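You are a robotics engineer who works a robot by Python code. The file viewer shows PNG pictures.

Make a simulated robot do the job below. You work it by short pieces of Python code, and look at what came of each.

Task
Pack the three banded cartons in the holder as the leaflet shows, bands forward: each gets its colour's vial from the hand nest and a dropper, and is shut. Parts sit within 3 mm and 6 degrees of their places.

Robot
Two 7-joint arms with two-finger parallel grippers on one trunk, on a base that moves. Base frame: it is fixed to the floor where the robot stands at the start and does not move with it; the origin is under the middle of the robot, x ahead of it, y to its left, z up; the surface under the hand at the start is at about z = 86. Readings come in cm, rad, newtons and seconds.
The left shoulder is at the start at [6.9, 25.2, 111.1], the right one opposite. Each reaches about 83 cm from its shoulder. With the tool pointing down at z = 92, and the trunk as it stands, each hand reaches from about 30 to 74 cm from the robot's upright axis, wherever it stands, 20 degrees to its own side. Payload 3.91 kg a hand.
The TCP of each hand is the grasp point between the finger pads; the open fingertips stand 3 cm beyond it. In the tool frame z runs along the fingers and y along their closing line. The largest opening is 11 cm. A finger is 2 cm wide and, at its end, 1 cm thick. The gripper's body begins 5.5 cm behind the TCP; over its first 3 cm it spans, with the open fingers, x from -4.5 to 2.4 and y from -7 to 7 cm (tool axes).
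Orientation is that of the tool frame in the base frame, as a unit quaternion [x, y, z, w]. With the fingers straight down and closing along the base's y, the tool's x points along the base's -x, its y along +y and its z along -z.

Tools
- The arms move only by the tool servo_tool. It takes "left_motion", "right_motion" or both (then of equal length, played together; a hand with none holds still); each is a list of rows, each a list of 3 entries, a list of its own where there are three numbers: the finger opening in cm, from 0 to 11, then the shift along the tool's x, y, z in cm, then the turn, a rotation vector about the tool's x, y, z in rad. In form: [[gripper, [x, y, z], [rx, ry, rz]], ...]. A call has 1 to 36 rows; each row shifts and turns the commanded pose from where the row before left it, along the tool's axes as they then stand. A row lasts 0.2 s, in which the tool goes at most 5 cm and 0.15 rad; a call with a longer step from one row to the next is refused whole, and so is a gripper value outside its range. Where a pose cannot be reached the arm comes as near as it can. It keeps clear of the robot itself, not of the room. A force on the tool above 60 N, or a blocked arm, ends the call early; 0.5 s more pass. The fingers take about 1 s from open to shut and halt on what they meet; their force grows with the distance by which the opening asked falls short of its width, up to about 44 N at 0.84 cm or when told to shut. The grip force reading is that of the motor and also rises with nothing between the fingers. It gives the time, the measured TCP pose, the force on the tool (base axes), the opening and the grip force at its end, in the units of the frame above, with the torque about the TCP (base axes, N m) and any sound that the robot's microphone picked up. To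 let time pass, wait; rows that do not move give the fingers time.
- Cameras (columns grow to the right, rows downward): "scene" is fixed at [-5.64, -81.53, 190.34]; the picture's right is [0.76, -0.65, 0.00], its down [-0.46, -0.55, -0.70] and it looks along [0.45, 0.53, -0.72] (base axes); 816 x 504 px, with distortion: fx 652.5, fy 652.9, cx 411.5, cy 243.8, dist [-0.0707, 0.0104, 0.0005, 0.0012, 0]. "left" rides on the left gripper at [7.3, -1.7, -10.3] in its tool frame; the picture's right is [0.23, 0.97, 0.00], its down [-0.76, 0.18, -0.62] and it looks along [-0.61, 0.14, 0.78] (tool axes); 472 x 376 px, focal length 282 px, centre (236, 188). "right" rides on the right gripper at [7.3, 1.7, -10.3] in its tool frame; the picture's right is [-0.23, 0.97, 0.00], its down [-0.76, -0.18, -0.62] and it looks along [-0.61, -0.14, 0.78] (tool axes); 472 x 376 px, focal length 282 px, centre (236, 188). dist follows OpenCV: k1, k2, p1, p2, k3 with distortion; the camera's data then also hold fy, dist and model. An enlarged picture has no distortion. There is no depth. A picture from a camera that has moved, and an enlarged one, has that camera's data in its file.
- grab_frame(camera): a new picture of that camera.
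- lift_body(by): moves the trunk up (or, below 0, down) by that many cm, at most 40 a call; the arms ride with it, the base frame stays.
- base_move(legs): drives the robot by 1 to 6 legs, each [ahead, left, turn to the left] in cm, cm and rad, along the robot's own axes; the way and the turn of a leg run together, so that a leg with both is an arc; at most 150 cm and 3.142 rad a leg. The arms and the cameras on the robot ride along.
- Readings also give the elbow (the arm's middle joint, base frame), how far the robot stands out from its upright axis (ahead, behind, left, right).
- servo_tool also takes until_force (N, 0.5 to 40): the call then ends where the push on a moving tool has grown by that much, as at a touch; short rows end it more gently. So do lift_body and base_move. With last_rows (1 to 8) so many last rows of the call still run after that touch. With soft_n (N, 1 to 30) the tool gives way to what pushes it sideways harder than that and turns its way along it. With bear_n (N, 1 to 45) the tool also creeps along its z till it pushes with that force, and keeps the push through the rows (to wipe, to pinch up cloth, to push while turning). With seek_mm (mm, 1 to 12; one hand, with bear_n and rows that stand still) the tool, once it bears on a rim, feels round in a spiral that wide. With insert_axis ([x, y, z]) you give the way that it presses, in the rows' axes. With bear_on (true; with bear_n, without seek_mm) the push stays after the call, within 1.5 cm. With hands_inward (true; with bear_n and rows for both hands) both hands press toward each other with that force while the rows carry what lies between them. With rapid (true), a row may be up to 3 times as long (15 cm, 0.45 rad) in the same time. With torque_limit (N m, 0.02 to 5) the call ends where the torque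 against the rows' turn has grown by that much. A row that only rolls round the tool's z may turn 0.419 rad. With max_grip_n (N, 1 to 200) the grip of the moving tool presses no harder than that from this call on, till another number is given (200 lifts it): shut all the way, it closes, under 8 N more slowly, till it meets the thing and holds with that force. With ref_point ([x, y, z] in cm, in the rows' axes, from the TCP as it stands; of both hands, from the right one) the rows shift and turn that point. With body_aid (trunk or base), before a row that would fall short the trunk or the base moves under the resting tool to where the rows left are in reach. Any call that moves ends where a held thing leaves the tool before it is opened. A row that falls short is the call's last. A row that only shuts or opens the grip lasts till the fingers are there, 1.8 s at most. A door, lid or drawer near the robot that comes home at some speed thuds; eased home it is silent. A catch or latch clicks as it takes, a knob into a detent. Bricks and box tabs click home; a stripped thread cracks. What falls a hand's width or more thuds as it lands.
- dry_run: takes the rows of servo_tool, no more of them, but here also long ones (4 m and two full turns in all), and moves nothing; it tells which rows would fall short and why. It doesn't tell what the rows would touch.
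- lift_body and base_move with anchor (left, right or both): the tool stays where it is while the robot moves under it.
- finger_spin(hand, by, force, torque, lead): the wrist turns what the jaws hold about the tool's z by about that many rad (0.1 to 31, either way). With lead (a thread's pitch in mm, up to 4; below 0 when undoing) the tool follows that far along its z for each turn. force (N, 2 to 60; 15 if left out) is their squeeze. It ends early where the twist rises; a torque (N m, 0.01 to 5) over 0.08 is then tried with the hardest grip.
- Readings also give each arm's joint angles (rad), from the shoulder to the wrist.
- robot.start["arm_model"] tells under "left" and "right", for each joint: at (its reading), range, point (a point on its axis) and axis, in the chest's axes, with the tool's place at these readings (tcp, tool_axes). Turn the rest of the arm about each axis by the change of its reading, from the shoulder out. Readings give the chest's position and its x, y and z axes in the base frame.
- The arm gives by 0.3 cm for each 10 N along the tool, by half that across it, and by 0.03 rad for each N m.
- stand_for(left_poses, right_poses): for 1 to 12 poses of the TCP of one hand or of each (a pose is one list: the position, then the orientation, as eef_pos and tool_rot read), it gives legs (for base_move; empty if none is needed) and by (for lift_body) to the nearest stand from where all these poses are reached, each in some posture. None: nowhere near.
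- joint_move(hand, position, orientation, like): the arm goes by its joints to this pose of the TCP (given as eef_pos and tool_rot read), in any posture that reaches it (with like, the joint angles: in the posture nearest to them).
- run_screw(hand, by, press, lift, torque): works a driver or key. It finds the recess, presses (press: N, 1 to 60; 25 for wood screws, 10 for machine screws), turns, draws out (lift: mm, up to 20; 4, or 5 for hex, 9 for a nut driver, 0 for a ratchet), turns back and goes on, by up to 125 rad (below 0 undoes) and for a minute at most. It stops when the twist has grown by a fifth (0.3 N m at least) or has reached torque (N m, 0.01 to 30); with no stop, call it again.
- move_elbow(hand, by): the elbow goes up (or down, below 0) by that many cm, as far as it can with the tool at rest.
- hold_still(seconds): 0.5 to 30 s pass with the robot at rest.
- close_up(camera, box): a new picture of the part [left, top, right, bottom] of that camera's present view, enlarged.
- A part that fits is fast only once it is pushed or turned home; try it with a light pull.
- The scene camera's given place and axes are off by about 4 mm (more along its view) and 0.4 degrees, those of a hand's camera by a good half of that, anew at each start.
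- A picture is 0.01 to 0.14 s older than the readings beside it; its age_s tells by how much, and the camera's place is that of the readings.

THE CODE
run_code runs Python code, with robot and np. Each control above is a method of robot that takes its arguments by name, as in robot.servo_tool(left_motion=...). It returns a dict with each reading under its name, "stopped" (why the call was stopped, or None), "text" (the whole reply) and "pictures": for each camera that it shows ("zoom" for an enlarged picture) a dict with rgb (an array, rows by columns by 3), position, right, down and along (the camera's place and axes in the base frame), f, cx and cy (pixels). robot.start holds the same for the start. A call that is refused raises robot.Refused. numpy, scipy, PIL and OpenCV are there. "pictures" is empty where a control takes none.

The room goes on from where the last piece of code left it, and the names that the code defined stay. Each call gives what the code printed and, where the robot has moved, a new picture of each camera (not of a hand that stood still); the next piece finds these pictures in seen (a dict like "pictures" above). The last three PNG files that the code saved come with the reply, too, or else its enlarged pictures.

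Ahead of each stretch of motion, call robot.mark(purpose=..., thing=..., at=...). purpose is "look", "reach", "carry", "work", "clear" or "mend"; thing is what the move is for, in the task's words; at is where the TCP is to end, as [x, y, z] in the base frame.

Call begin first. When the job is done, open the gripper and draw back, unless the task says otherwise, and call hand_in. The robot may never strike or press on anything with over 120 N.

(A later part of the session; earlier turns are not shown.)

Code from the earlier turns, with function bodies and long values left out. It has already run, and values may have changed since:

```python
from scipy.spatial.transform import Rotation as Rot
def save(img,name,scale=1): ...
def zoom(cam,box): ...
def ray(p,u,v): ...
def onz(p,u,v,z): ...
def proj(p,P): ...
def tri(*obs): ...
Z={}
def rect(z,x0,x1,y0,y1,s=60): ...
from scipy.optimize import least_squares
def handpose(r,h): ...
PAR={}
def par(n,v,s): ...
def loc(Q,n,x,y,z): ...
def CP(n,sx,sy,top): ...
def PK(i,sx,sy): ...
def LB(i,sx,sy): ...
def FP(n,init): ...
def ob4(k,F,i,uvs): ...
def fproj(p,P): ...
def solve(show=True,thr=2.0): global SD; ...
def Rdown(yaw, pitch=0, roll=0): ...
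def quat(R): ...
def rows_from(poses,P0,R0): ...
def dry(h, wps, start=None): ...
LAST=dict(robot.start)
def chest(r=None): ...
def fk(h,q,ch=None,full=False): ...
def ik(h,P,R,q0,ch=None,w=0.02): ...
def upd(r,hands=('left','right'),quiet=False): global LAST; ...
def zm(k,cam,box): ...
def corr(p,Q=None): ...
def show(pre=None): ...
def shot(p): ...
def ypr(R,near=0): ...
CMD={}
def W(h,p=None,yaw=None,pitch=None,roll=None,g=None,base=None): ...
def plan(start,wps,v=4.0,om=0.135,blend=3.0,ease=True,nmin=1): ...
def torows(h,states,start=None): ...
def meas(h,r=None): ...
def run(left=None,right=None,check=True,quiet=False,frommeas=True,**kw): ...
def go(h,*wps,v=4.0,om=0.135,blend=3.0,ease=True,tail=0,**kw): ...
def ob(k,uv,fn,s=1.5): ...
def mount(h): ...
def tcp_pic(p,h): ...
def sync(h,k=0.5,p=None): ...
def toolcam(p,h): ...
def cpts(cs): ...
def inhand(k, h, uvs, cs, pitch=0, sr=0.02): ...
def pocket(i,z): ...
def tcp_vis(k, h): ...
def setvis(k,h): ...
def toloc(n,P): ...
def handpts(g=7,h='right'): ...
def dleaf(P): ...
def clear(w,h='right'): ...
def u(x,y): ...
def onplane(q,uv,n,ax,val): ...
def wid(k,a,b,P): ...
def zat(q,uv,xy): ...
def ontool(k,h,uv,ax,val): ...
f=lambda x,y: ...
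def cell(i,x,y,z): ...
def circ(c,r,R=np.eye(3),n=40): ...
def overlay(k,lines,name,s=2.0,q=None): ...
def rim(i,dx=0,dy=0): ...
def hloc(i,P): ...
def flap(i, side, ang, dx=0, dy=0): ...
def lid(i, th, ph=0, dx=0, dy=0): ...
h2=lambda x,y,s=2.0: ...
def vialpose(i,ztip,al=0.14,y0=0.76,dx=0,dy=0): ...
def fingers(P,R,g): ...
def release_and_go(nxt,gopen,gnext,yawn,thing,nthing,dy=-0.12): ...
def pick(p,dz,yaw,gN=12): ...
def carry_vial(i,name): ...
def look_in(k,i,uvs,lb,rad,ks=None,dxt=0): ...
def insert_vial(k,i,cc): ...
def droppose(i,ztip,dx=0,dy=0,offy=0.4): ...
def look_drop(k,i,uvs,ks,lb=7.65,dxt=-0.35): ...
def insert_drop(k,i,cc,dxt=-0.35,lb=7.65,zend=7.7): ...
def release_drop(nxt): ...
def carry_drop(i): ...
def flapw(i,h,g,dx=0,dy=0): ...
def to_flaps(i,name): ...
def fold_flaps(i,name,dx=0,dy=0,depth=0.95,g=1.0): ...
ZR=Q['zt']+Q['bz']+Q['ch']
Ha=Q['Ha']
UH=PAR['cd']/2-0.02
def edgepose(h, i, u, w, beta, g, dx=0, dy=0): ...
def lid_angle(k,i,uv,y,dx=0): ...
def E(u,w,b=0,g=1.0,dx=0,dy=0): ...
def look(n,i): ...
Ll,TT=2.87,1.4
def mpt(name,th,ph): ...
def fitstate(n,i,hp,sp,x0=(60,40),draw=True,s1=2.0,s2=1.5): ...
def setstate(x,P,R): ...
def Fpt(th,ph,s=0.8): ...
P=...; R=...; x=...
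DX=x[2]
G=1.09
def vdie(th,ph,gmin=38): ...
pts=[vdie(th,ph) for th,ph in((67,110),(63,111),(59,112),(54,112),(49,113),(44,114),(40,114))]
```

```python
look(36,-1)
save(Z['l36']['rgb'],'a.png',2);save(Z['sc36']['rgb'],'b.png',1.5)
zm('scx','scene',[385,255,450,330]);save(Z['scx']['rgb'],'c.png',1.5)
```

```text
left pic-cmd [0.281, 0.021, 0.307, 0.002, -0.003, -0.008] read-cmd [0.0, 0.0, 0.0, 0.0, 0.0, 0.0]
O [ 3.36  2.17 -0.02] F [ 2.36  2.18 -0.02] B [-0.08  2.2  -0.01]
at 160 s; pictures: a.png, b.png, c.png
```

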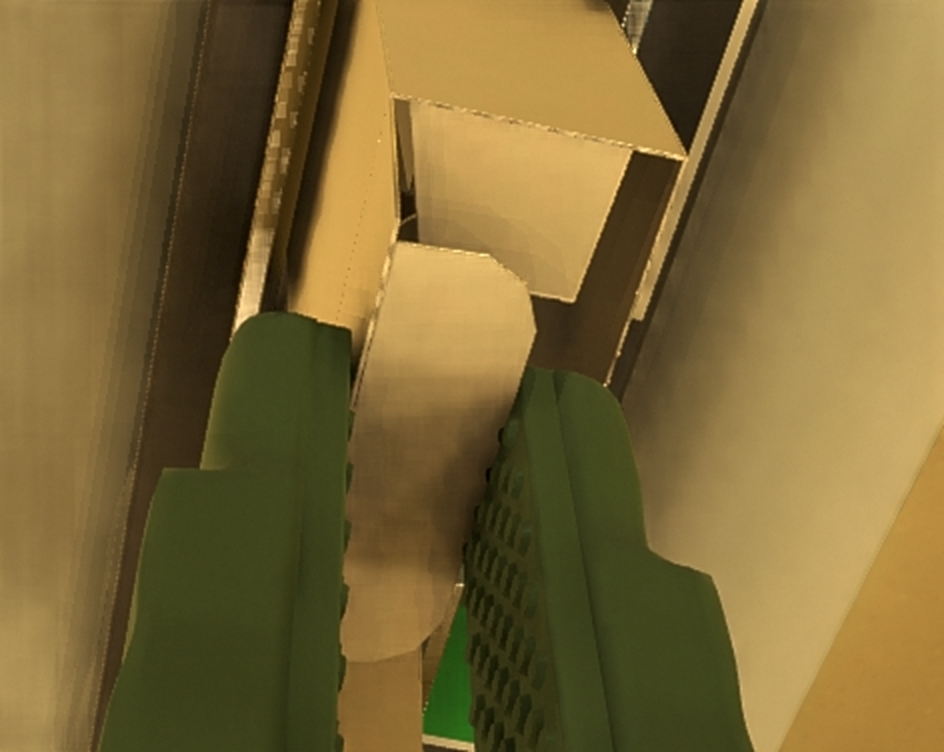

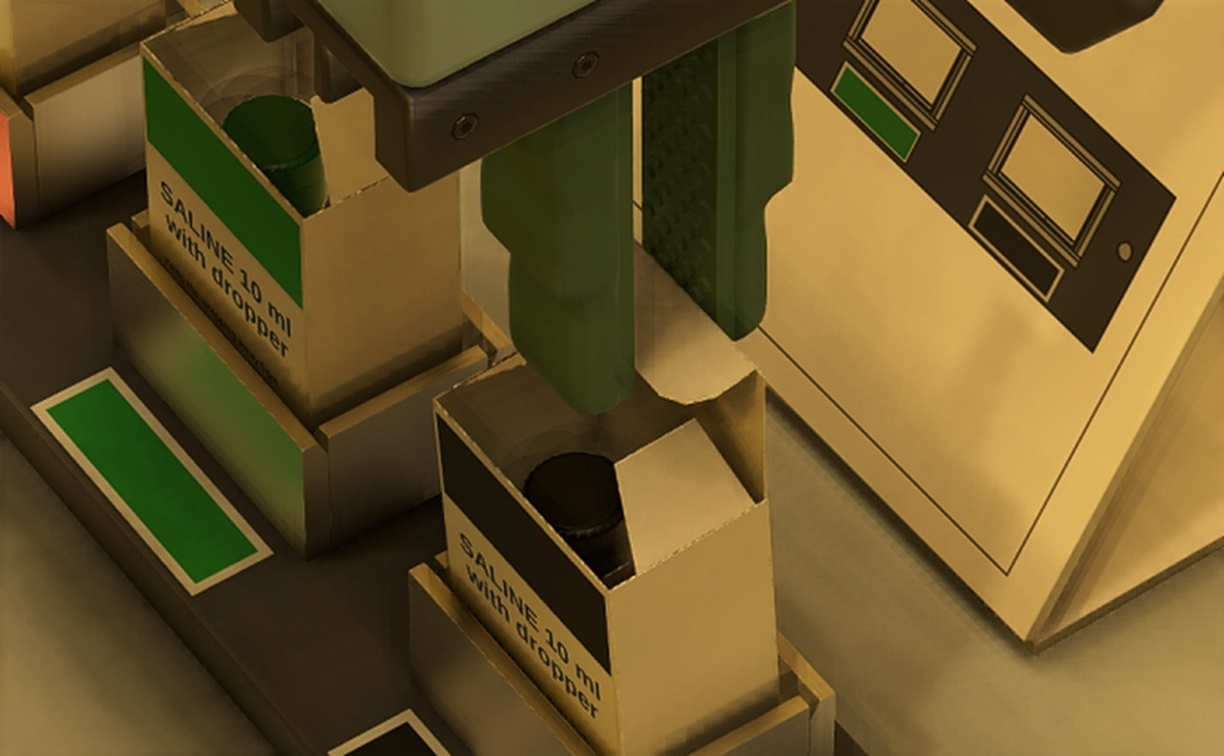

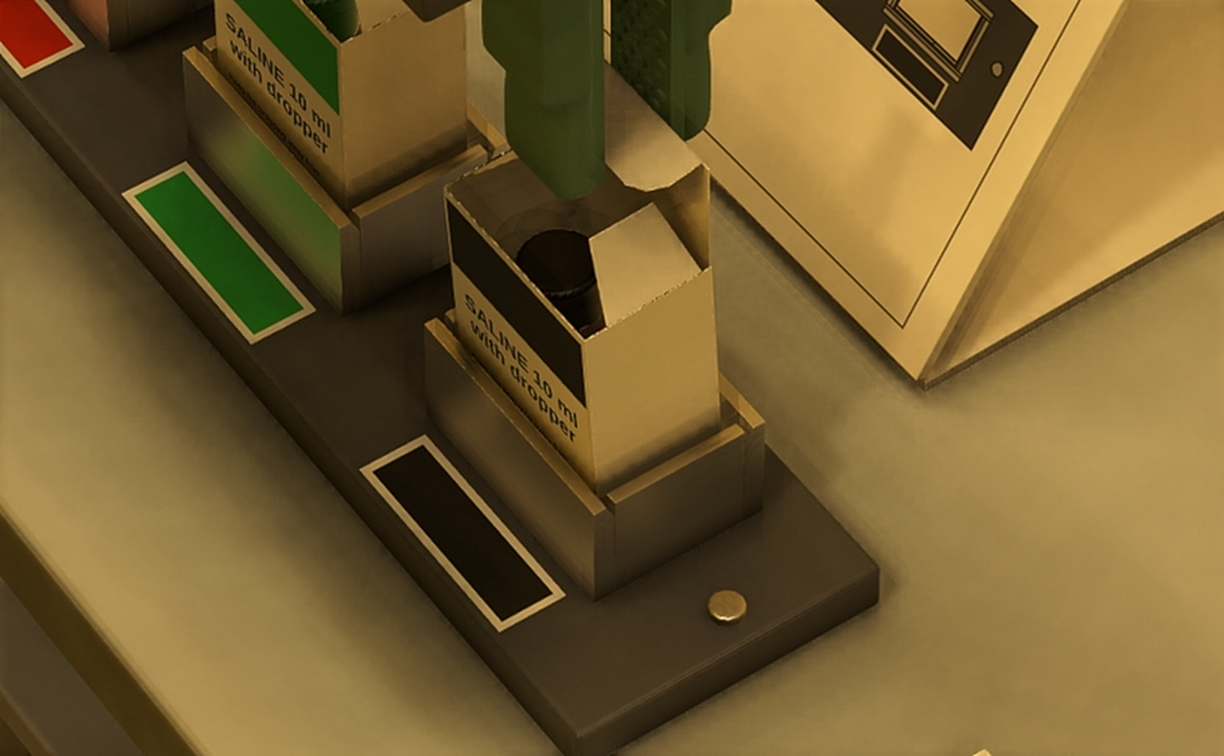

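```python
w=sync('left',1.0);CMD['left'][4:6]=0;CMD['left'][3]=Ha+np.pi/2
robot.mark(purpose='mend',thing='lid of the black carton',at=list(E(4.8,1.7,g=3.0)[:3]))
r=run(left=[W('left',g=3.0)]*2,frommeas=False,check=False)
look(37,-1);save(Z['sc37']['rgb'],'c.png',1.0)
def EB(u,w,b=0,g=3.0,dx=0):
    return E(u+g*np.cos(np.radians(b)),w-g*np.sin(np.radians(b)),b,g,dx)
pts=[(0.0,2.25),(0.4,2.25),(0.7,2.2),(0.9,2.15),(1.1,2.08),(1.3,2.0),(1.5,1.9),(1.7,1.8),(1.85,1.7)]
r=run(left=[EB(u,w) for u,w in pts],frommeas=False,until_force=3)
look(38,-1)
save(Z['l38']['rgb'],'a.png',2);save(Z['sc38']['rgb'],'b.png',1.5)
```

```text
left pic-cmd [0.281, 0.021, 0.307, 0.002, -0.003, -0.008] read-cmd [0.0, 0.0, 0.0, 0.0, 0.0, 0.0]
stopped: None t 161.9
left [ 49.36 -17.36  99.78] yaw/pitch/roll [1.484, -0.005, -0.009] F [-0.5, -0.4, -0.4] M [0.02, -0.01, -0.03] g 3.07 0.1 q [2.377, -0.066, -1.693, 1.442, -1.258, 1.468, -0.183]
  | left joints allow a turn about the tool's z of: [2.793, -3.316]
  err left [0.137, -0.033, 0.08, 0.005, -0.005, -0.009] rows 2
left pic-cmd [0.214, -0.032, 0.055, 0.003, -0.005, -0.009] read-cmd [0.137, -0.033, 0.08, 0.005, -0.005, -0.009]
O [ 3.56  2.11 -0.05] F [ 2.56  2.12 -0.05] B [-0.51  2.15 -0.04] 
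stopped: stopped in row 8 (left hand): the force on the tool changed by as much as was asked; the commanded pose now lies on the row's line, as far along as the tool got t 164.1
left [ 47.66 -17.23  99.67] yaw/pitch/roll [1.485, -0.001, -0.004] F [0.6, 0.0, -0.4] M [0.0, -0.04, 0.03] g 3.05 0.5 q [2.382, -0.059, -1.688, 1.503, -1.257, 1.463, -0.131]
  | left joints allow a turn about the tool's z of: [2.793, -3.316]
  | stopped in row 8 (left hand): the force on the tool changed by as much as was asked; the commanded pose now lies on the row's line, as far along as the tool got
  err left [0.512, -0.108, 0.349, 0.005, -0.001, -0.004] rows 9
left pic-cmd [0.038, 0.103, -0.137, -0.001, 0.002, 0.001] read-cmd [0.0, 0.0, 0.0, 0.0, 0.0, 0.0]
O [5.32 1.9  0.04] F [4.32 1.91 0.04] B [1.27 1.92 0.06]
at 164 s; pictures: scene, left, c.png, a.png, b.png
```

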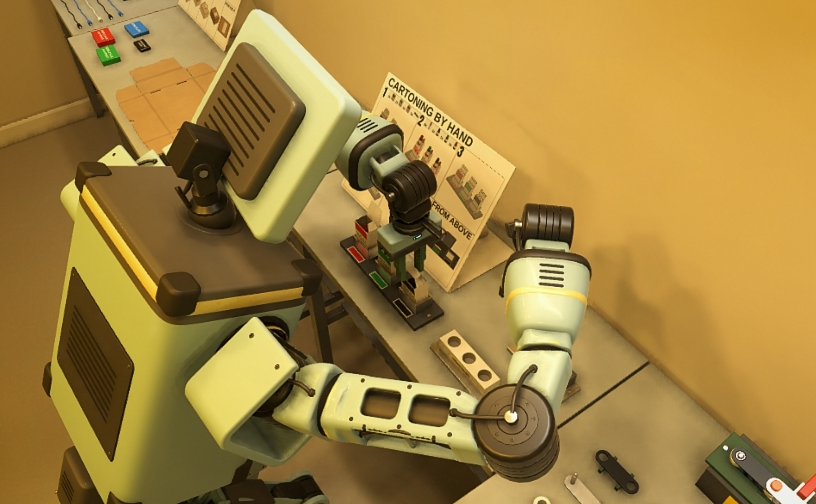

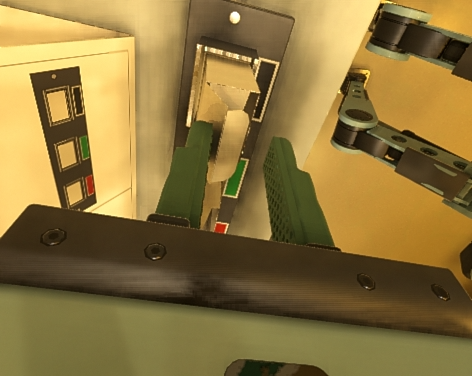

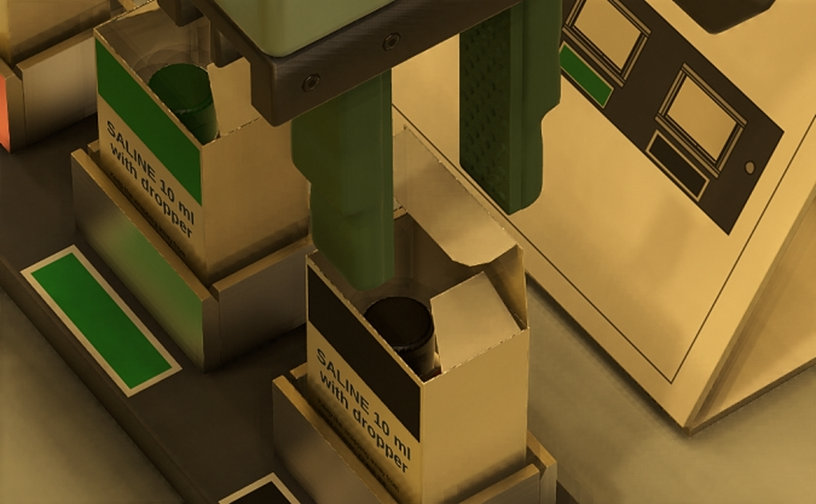

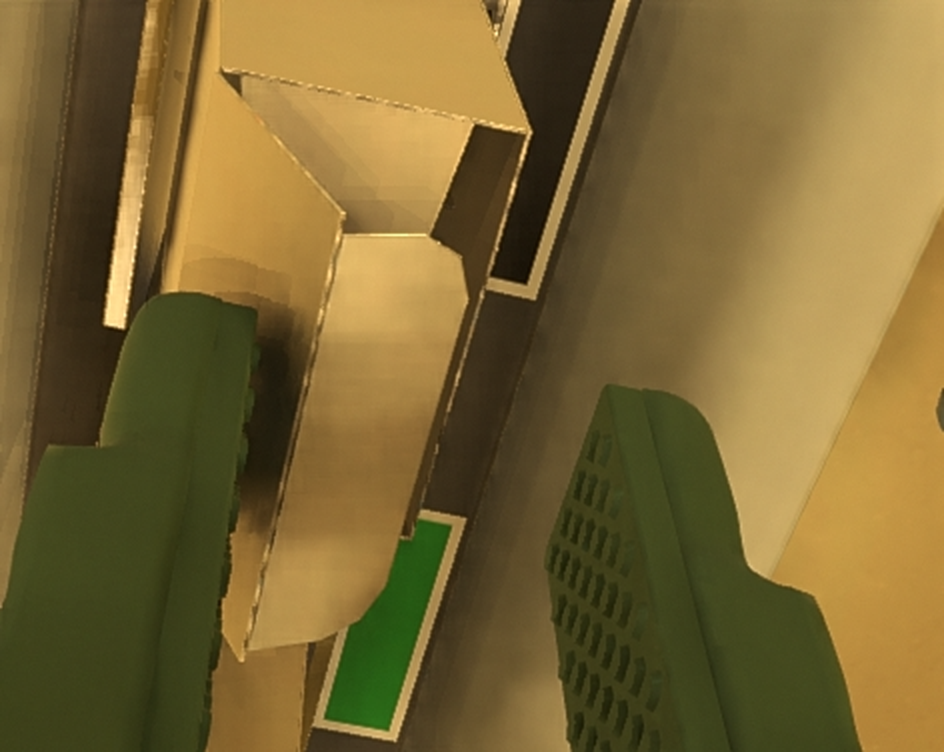

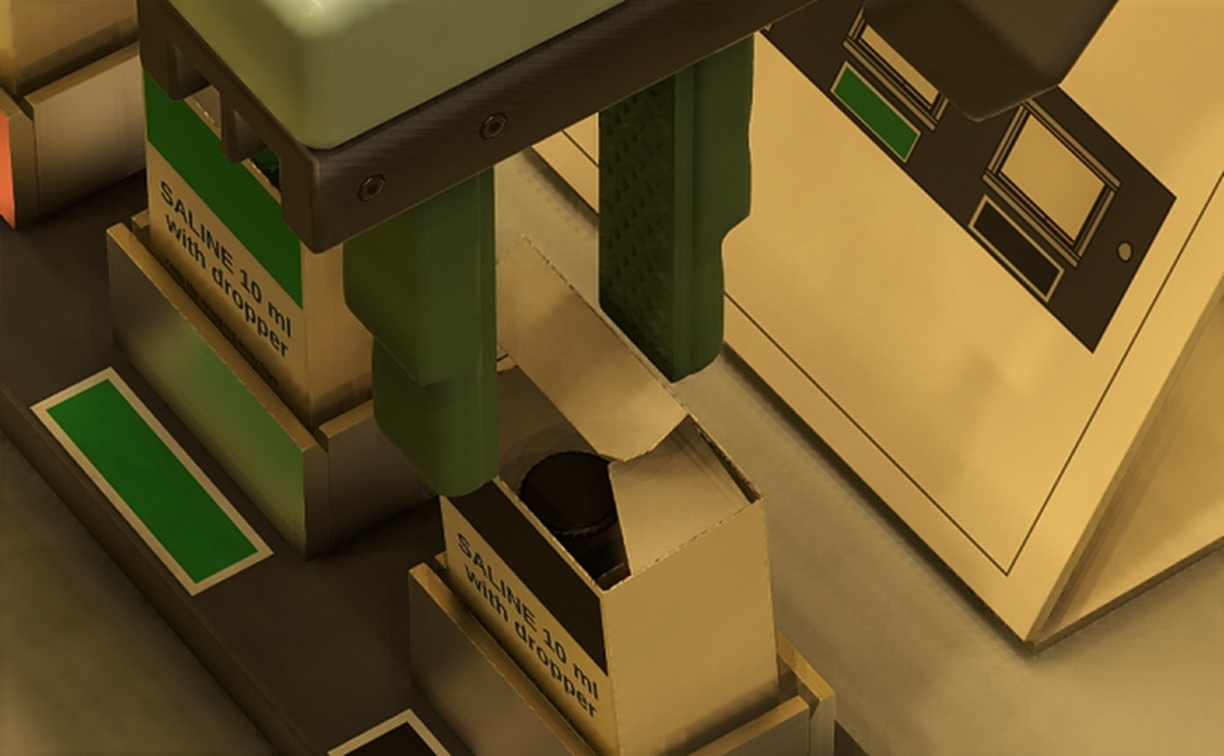

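```python
def mpt2(name,x):
    if name[0]=='d':
        a=x[9];w=PAR['cw']/2-0.02
        xx,t={'d0':(-0.91,0),'d1':(-0.48,1),'d2':(1.0,1),'d3':(1.3,0)}[name]
        return np.array([xx,-(w-t*1.7*np.sin(a)),t*1.7*np.cos(a)])
    return mpt(name,x[0],x[1])
def fit2(n,i,hp,sp,x0=(60,40),s1=2.0,s2=1.5,draw=True,hand='left'):
    kl,ks='l%d'%n,'sc%d'%n;ql=corr(Z[kl]);qs=corr(Z[ks])
    def tf(x,p):
        p=Rot.from_rotvec([0,x[8],x[10]]).apply(p);return cell(i,p[0]+x[2],p[1]+x[3],ZR+p[2]+x[4])
    def f(x):
        q=dict(ql);q['position']=ql['position']+x[5:8]
        r=[(fproj(q,tf(x,mpt2(k,x)))-h2(*uv,s1))/(1.0 if k[0]!='t' else 2.0) for k,uv in hp.items()]+[(fproj(qs,tf(x,mpt2(k,x)))-h2(*uv,s2))/1.5 for k,uv in sp.items()]
        return np.r_[np.concatenate(r),x[2]/.5,x[3]/.15,(x[4]-abs(x[8])*1.4)/.04,x[5:8]/.08,(x[8]-x[2]/6.5)/0.012,(x[9]-0.8)/1,x[10]/0.015]
    s=least_squares(f,np.r_[np.radians(x0),np.zeros(7),0.8,0]);x=s.x
    print('theta %.1f phi %.1f flap %.1f tilt %.1f'%tuple(np.degrees(x[[0,1,9,8]])),'carton',x[2:5],'cam',x[5:8],'res',np.abs(s.fun).max().round(1))
    P,R=tcp_vis(kl,hand);P=P+x[5:8];g=LAST[hand+'_gripper_width']
    for nm,y in(('O',g/2+1),('F',g/2),('B',-g/2)):
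        p=hloc(i,P+R@[0,y,3]);print(nm,np.array([UH-p[0],p[2]-ZR]),end=' ')
    for nm in('hn','fn','cn','t3'):
        p=hloc(i,tf(x,mpt2(nm,x)));print(nm,np.array([UH-p[0],p[2]-ZR]),end=' ')
    print('(pocket frame)')
    if draw:
        q=dict(ql);q['position']=ql['position']+x[5:8]
        seq=lambda names:np.array([tf(x,mpt2(k,x)) for k in names.split()])
        L=[(seq('hn fn ff hf hn'),(0,255,255)),(seq('hn cn t0 t1 t2 t3 u3 u2 u1 u0 t0 cf hf'),(0,255,0)),(seq('d0 d1 d2 d3'),(255,255,255))]+[(ff,(255,0,255)) for ff in fingers(P,R,g)]
        overlay(kl,L,'a.png',2.0,q);overlay(ks,L,'b.png',1.5)
    return x,P,R
x,P,R=fit2(38,-1,{'hn':(220,68),'fn':(531,132),'cn':(346,214),'t0':(341,234),'t1':(430,235),'t2':(462,256),'t3':(468,300),'cf':(241,660)},{'fn':(604,590),'hn':(764,497),'cn':(692,417),'t1':(648,454),'d1':(608,465),'d0':(631,576)},x0=(68,90))
zm('scx','scene',[335,195,445,325])
```

```text
theta 69.5 phi 91.6 flap 41.0 tilt -4.7 carton [-0.54  0.04  0.08] cam [-0.11 -0.04  0.03] res 2.1
O [5.42 1.93] F [4.42 1.94] B [1.37 1.95] hn [0.54 0.2 ] fn [ 3.46 -0.04] cn [1.77 2.8 ] t3 [3.02 2.17] (pocket frame)
at 164 s; pictures: a.png, b.png
```

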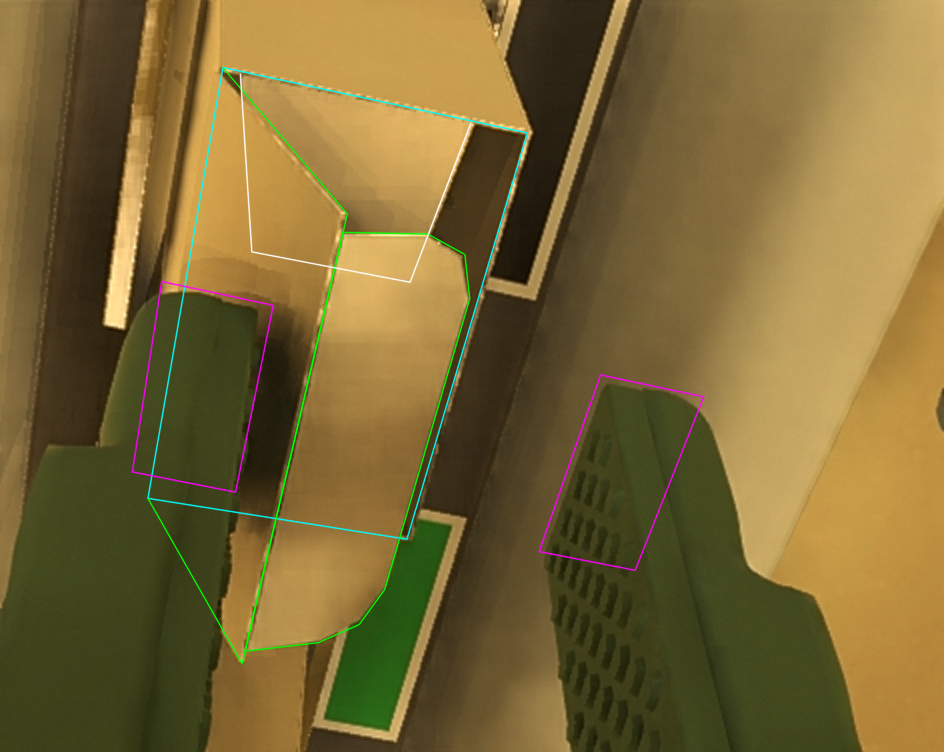

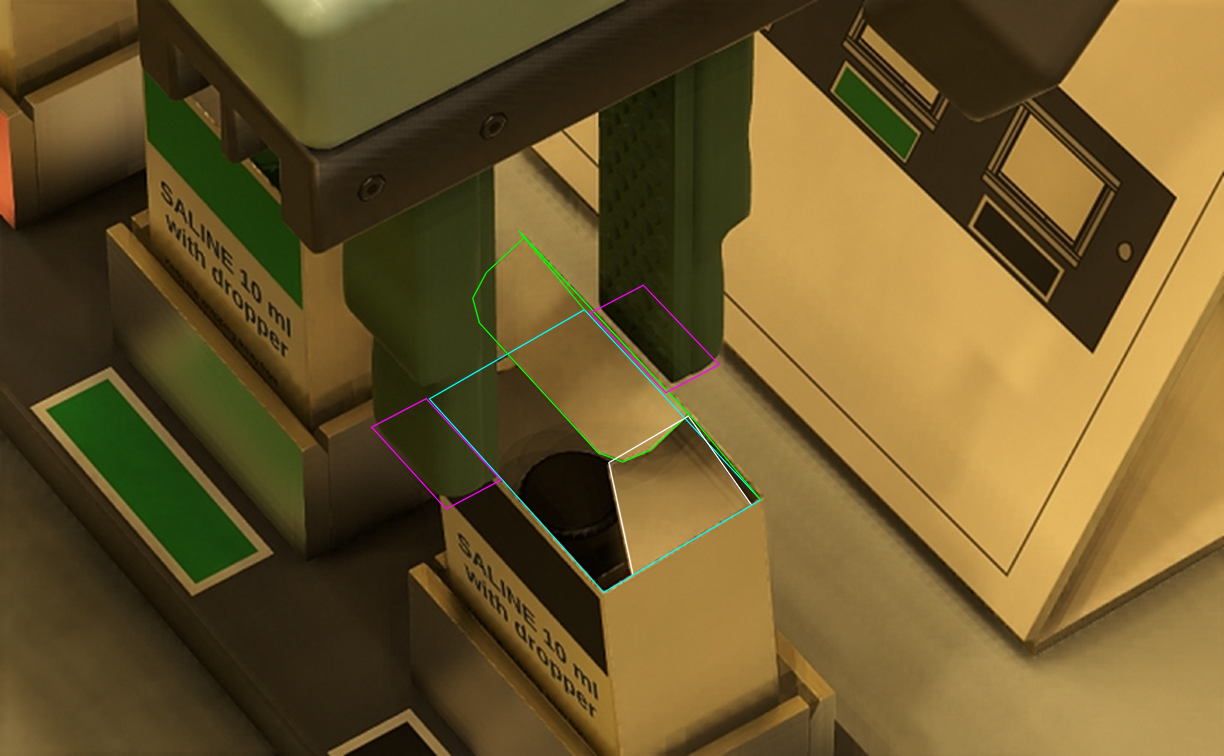

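```python
zm('sy','scene',[345,210,405,275])
def flapfit(k,i,side,uv,x):
    q=corr(Z[k]);o,d=ray(q,*uv);a=hloc(i,o);b=hloc(i,o+d)-a;p=a+b*(x-a[0])/b[0]
    v=2.365-side*p[1];w=p[2]-ZR;return np.round([v,w,np.hypot(v,w),np.degrees(np.arctan2(v,w))],2)
L=[]
for i,dx,dy in((1,-0.04,-0.07),(0,-0.06,0.05)):
    L+=[(flap(i,s,np.radians(a),dx,dy),c) for s in(1,-1) for a,c in((-35,(0,255,0)),(-55,(255,0,255)))]
overlay('sy',L,'a.png',2.0);save(Z['sy']['rgb'],'b.png',2.0)
```

```text
at 164 s; pictures: a.png, b.png
```

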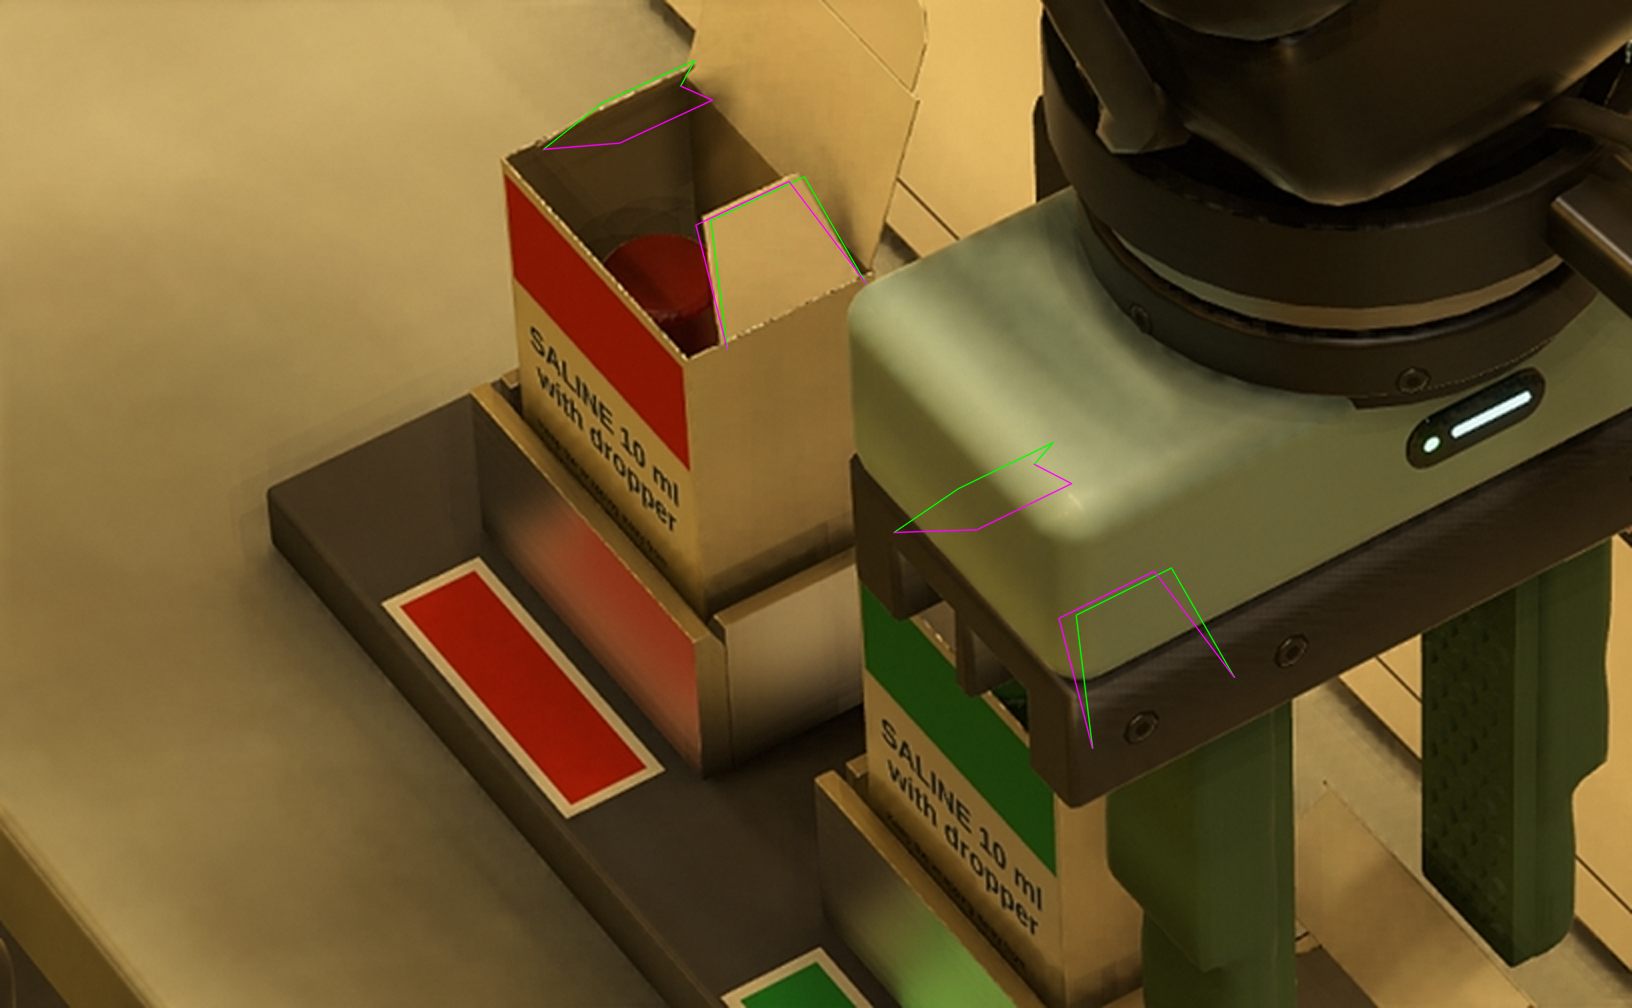

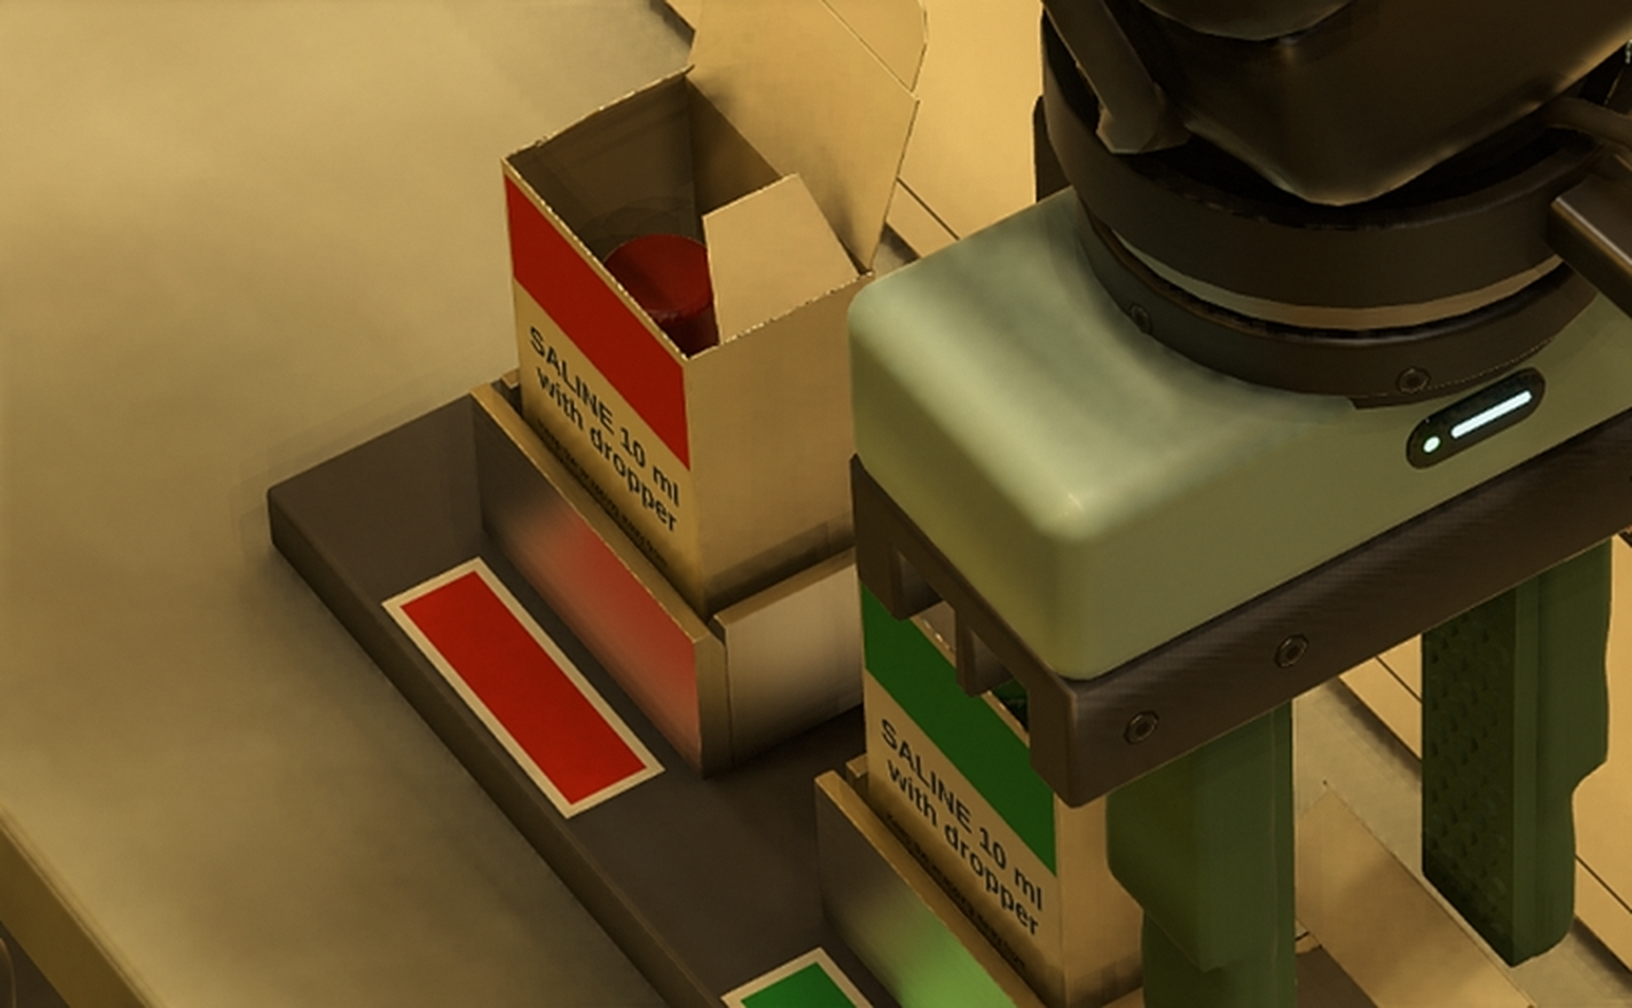

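```python
L=[]
for i,dx,dy in((-1,0.04,0.0),(0,-0.06,0.05)):
    L+=[(flap(i,1,np.radians(a),dx,dy),c) for a,c in((-35,(0,255,0)),(-55,(255,0,255)))]+[(rim(i,dx,dy),(0,255,255))]
im=overlay('sc30',L,None,4.0);im0=overlay('sc30',[],None,4.0)
save(np.hstack([im[450:1100,1100:1950],im0[450:1100,1100:1950]]),'a.png')
im=overlay('sc31',L,None,3.0);im0=overlay('sc31',[],None,3.0)
save(np.hstack([im[0:500,200:1000],im0[0:500,200:1000]]),'b.png')
im=overlay('l27',[(flap(0,s,np.radians(a),-0.06,0.05),c) for s in(1,-1) for a,c in((-35,(0,255,0)),(-55,(255,0,255)))]+[(rim(0,-0.06,0.05),(0,255,255))],None,5.0);save(im[950:1650,1350:2300],'c.png')
```

```text
at 164 s; pictures: a.png, b.png, c.png
```

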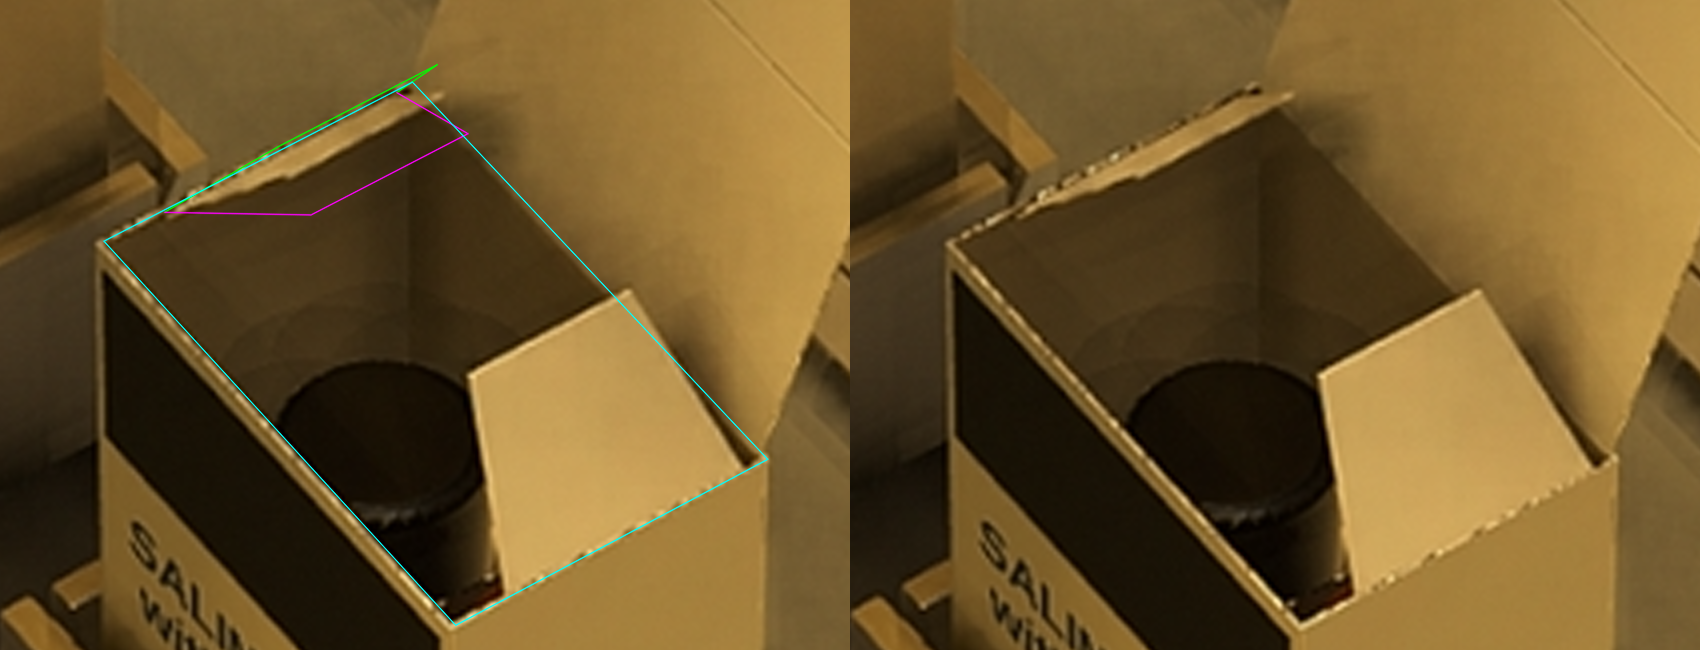

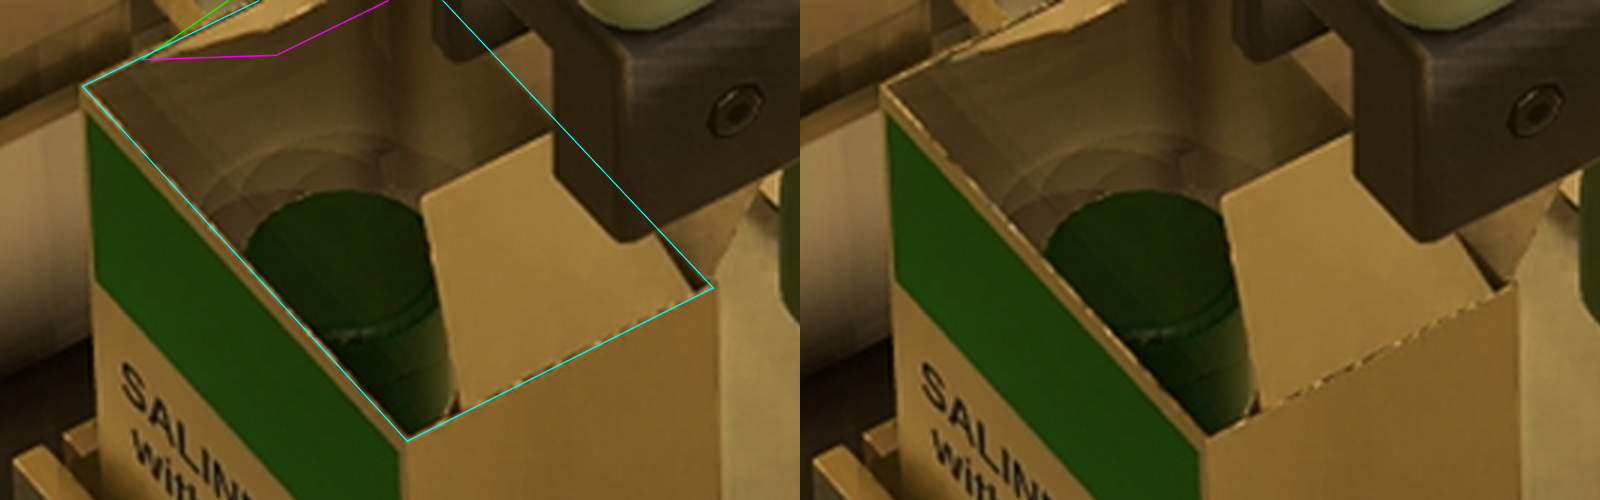

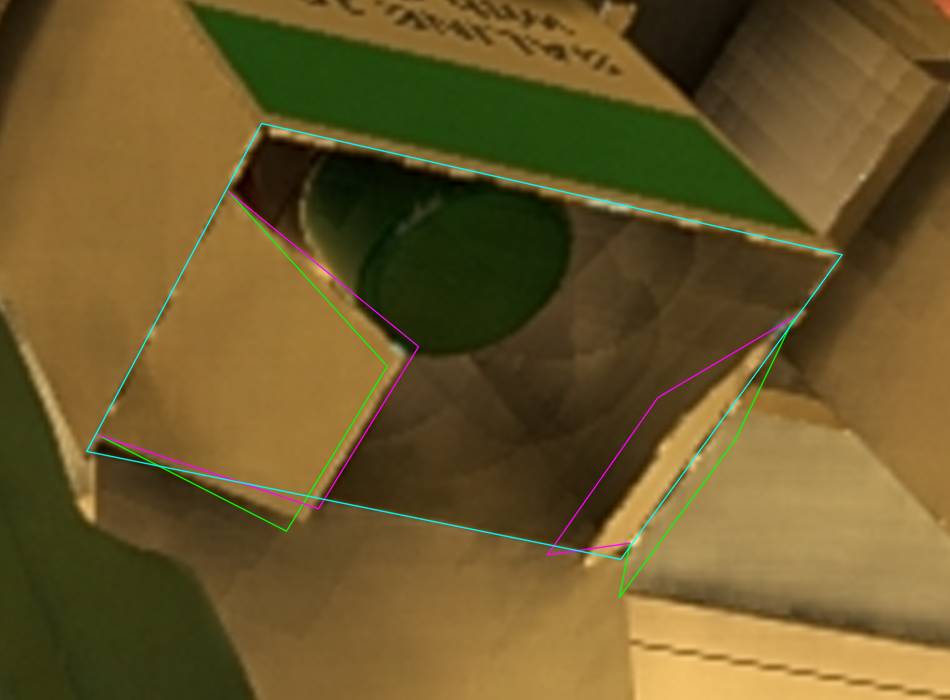

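```python
save(Z['l37']['rgb'],'a.png',2);save(Z['sc37']['rgb'],'b.png',1.5)
_=fit2(36,-1,{'hn':(390,95),'fn':(688,158),'cn':(399,220),'t0':(397,241),'t1':(490,255),'t2':(526,281),'t3':(536,328),'d1':(574,301),'d0':(633,150)},{'fn':(609,588),'hn':(768,497),'ff':(436,398),'cn':(764,377),'t1':(716,398),'t2':(688,404),'d1':(615,464),'d2':(695,418),'d0':(636,575)},x0=(90,90),draw=False)
_=fit2(35,-1,{'hn':(356,89),'fn':(656,157),'cn':(404,222),'t0':(402,243),'t1':(495,257),'t2':(532,286),'t3':(542,332),'d0':(599,147)},{},x0=(80,90),draw=False)
```

```text
theta 93.1 phi 98.6 flap 39.7 tilt -4.1 carton [-0.47 -0.03  0.1 ] cam [-0.09  0.02 -0.05] res 1.7
O [3.76 2.11] F [2.76 2.12] B [-0.29  2.14] hn [0.46 0.2 ] fn [ 3.38 -0.01] cn [0.53 3.07] t3 [1.91 2.84] (pocket frame)
theta 82.3 phi 88.2 flap 45.8 tilt -0.9 carton [-0.09  0.    0.04] cam [-0.01  0.   -0.07] res 1.1
O [3.68 2.06] F [2.68 2.07] B [-0.37  2.09] hn [0.05 0.06] fn [2.99 0.02] cn [0.5 2.9] t3 [1.9  2.74] (pocket frame)
at 164 s; pictures: a.png, b.png
```

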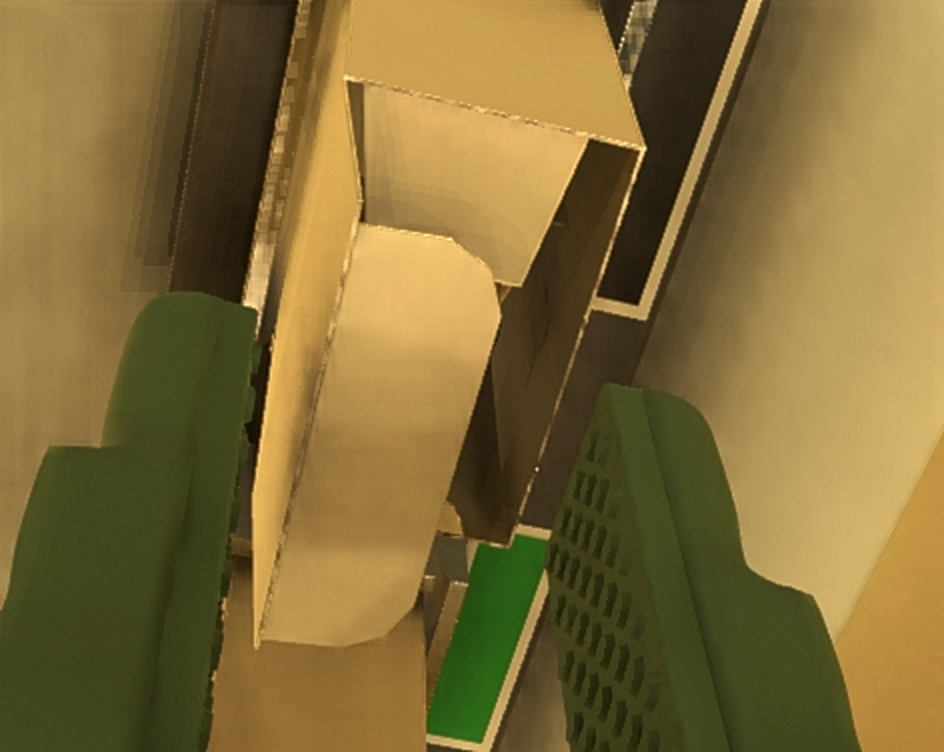

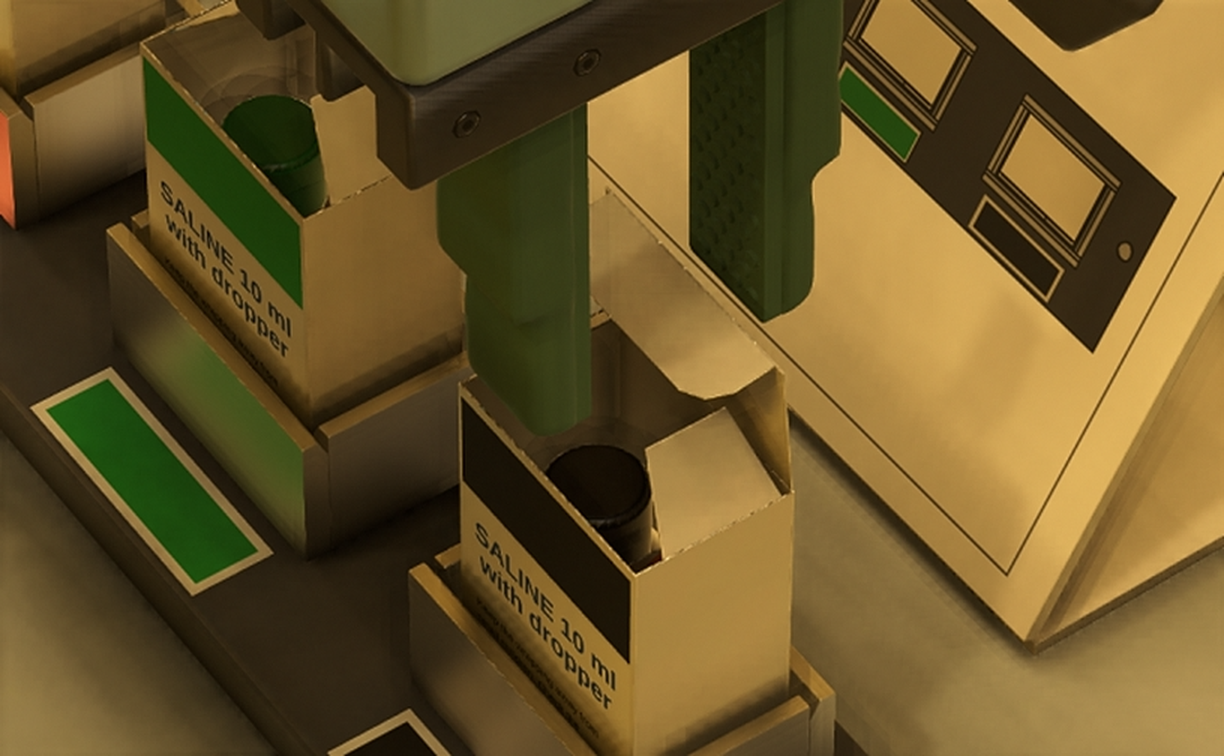

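```python
_=fit2(37,-1,{'hn':(345,75),'fn':(645,148),'cn':(360,203),'t0':(358,223),'t1':(453,238),'t2':(489,266),'t3':(501,314),'d1':(522,286),'d0':(588,138),'cf':(258,647)},{'fn':(635,573),'hn':(793,491),'ff':(461,384),'cn':(783,372),'t1':(735,393),'t2':(706,398),'d1':(648,449),'d2':(726,407),'d0':(663,560)},x0=(90,90),draw=False)
```

```text
theta 86.5 phi 92.0 flap 39.1 tilt 0.1 carton [ 0.04  0.01 -0.02] cam [-0.12  0.07  0.07] res 1.9
O [3.67 2.18] F [2.67 2.18] B [-0.38  2.21] hn [-0.06 -0.02] fn [ 2.87 -0.02] cn [0.13 2.84] t3 [1.53 2.71] (pocket frame)
at 164 s; pictures: none, as the robot has not moved
```

```python
x,P,R=fit2(38,-1,{'hn':(220,68),'fn':(531,132),'cn':(346,214),'t0':(341,234),'t1':(430,235),'t2':(462,256),'t3':(468,300),'cf':(241,660)},{'fn':(604,590),'hn':(764,497),'cn':(692,417),'t1':(648,454),'d1':(608,465),'d0':(631,576)},x0=(68,90),draw=False)
setstate(x,P,R);DX=0.03
robot.mark(purpose='work',thing='tuck of the black carton',at=list(E(1.0,1.9,g=0.9)[:3]))
st=[EB(u,w) for u,w in[(1.0,2.0),(0.7,2.1),(0.45,2.2),(0.2,2.3),(-0.1,2.5),(-0.6,3.0)]]
st+=[EB(-1.0,3.3,g=3.0),E(1.0,3.35,g=0.9,dx=DX),E(1.0,3.3,g=0.9,dx=DX),E(1.0,3.15,g=0.9,dx=DX)]
r=run(left=st,frommeas=False)
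look(39,-1)
save(Z['l39']['rgb'],'a.png',2);save(Z['sc39']['rgb'],'b.png',1.5)
```

```text
theta 69.5 phi 91.6 flap 41.0 tilt -4.7 carton [-0.54  0.04  0.08] cam [-0.11 -0.04  0.03] res 2.1
O [5.42 1.93] F [4.42 1.94] B [1.37 1.95] hn [0.54 0.2 ] fn [ 3.46 -0.04] cn [1.77 2.8 ] t3 [3.02 2.17] (pocket frame)
Traceback (most recent call last):
  File "code110", line 6, in <module>
    r=run(left=st,frommeas=False)
  File "code24", line 58, in run
    r=robot.servo_tool(**args,**kw);upd(r,tuple(S),quiet)
Refused: row 1 steps farther than a row can; nothing moved
at 164 s; pictures: scene
```

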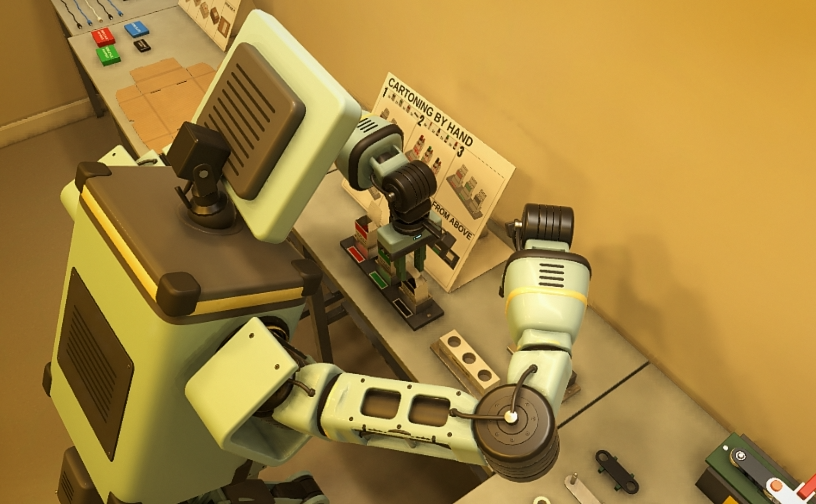

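```python
CI=-1
def E(u,w,b=0,g=1.0,dx=0,dy=0): return edgepose('left',CI,u,w,np.radians(b),g,dx,dy)
robot.mark(purpose='work',thing='tuck of the black carton',at=list(E(1.0,1.9,g=0.9)[:3]))
st=[EB(u,w) for u,w in[(1.0,2.0),(0.7,2.1),(0.45,2.2),(0.2,2.3),(-0.1,2.5),(-0.6,3.0)]]
st+=[EB(-1.0,3.3,g=3.0),E(1.0,3.35,g=0.9,dx=DX),E(1.0,3.3,g=0.9,dx=DX),E(1.0,3.15,g=0.9,dx=DX)]
assert np.linalg.norm(st[0][:3]-CMD['left'][:3])<0.6
r=run(left=st,frommeas=False)
look(39,CI)
save(Z['l39']['rgb'],'a.png',2);save(Z['sc39']['rgb'],'b.png',1.5)
```

```text
stopped: None t 166.9
left [ 50.19 -17.36 100.78] yaw/pitch/roll [1.483, -0.006, 0.005] F [0.3, -0.3, 0.3] M [0.02, -0.05, 0.0] g 0.89 0.0 q [2.377, -0.07, -1.676, 1.396, -1.246, 1.497, -0.218]
  | left joints allow a turn about the tool's z of: [2.793, -3.316]
  err left [0.224, 0.02, 0.009, 0.004, -0.006, 0.005] rows 10
left pic-cmd [0.198, 0.122, -0.063, 0.005, -0.006, 0.002] read-cmd [0.224, 0.02, 0.009, 0.004, -0.006, 0.005]
O [1.79 3.09 0.11] F [0.79 3.09 0.12] B [-0.1   3.09  0.12]
at 167 s; pictures: scene, left, a.png, b.png
```

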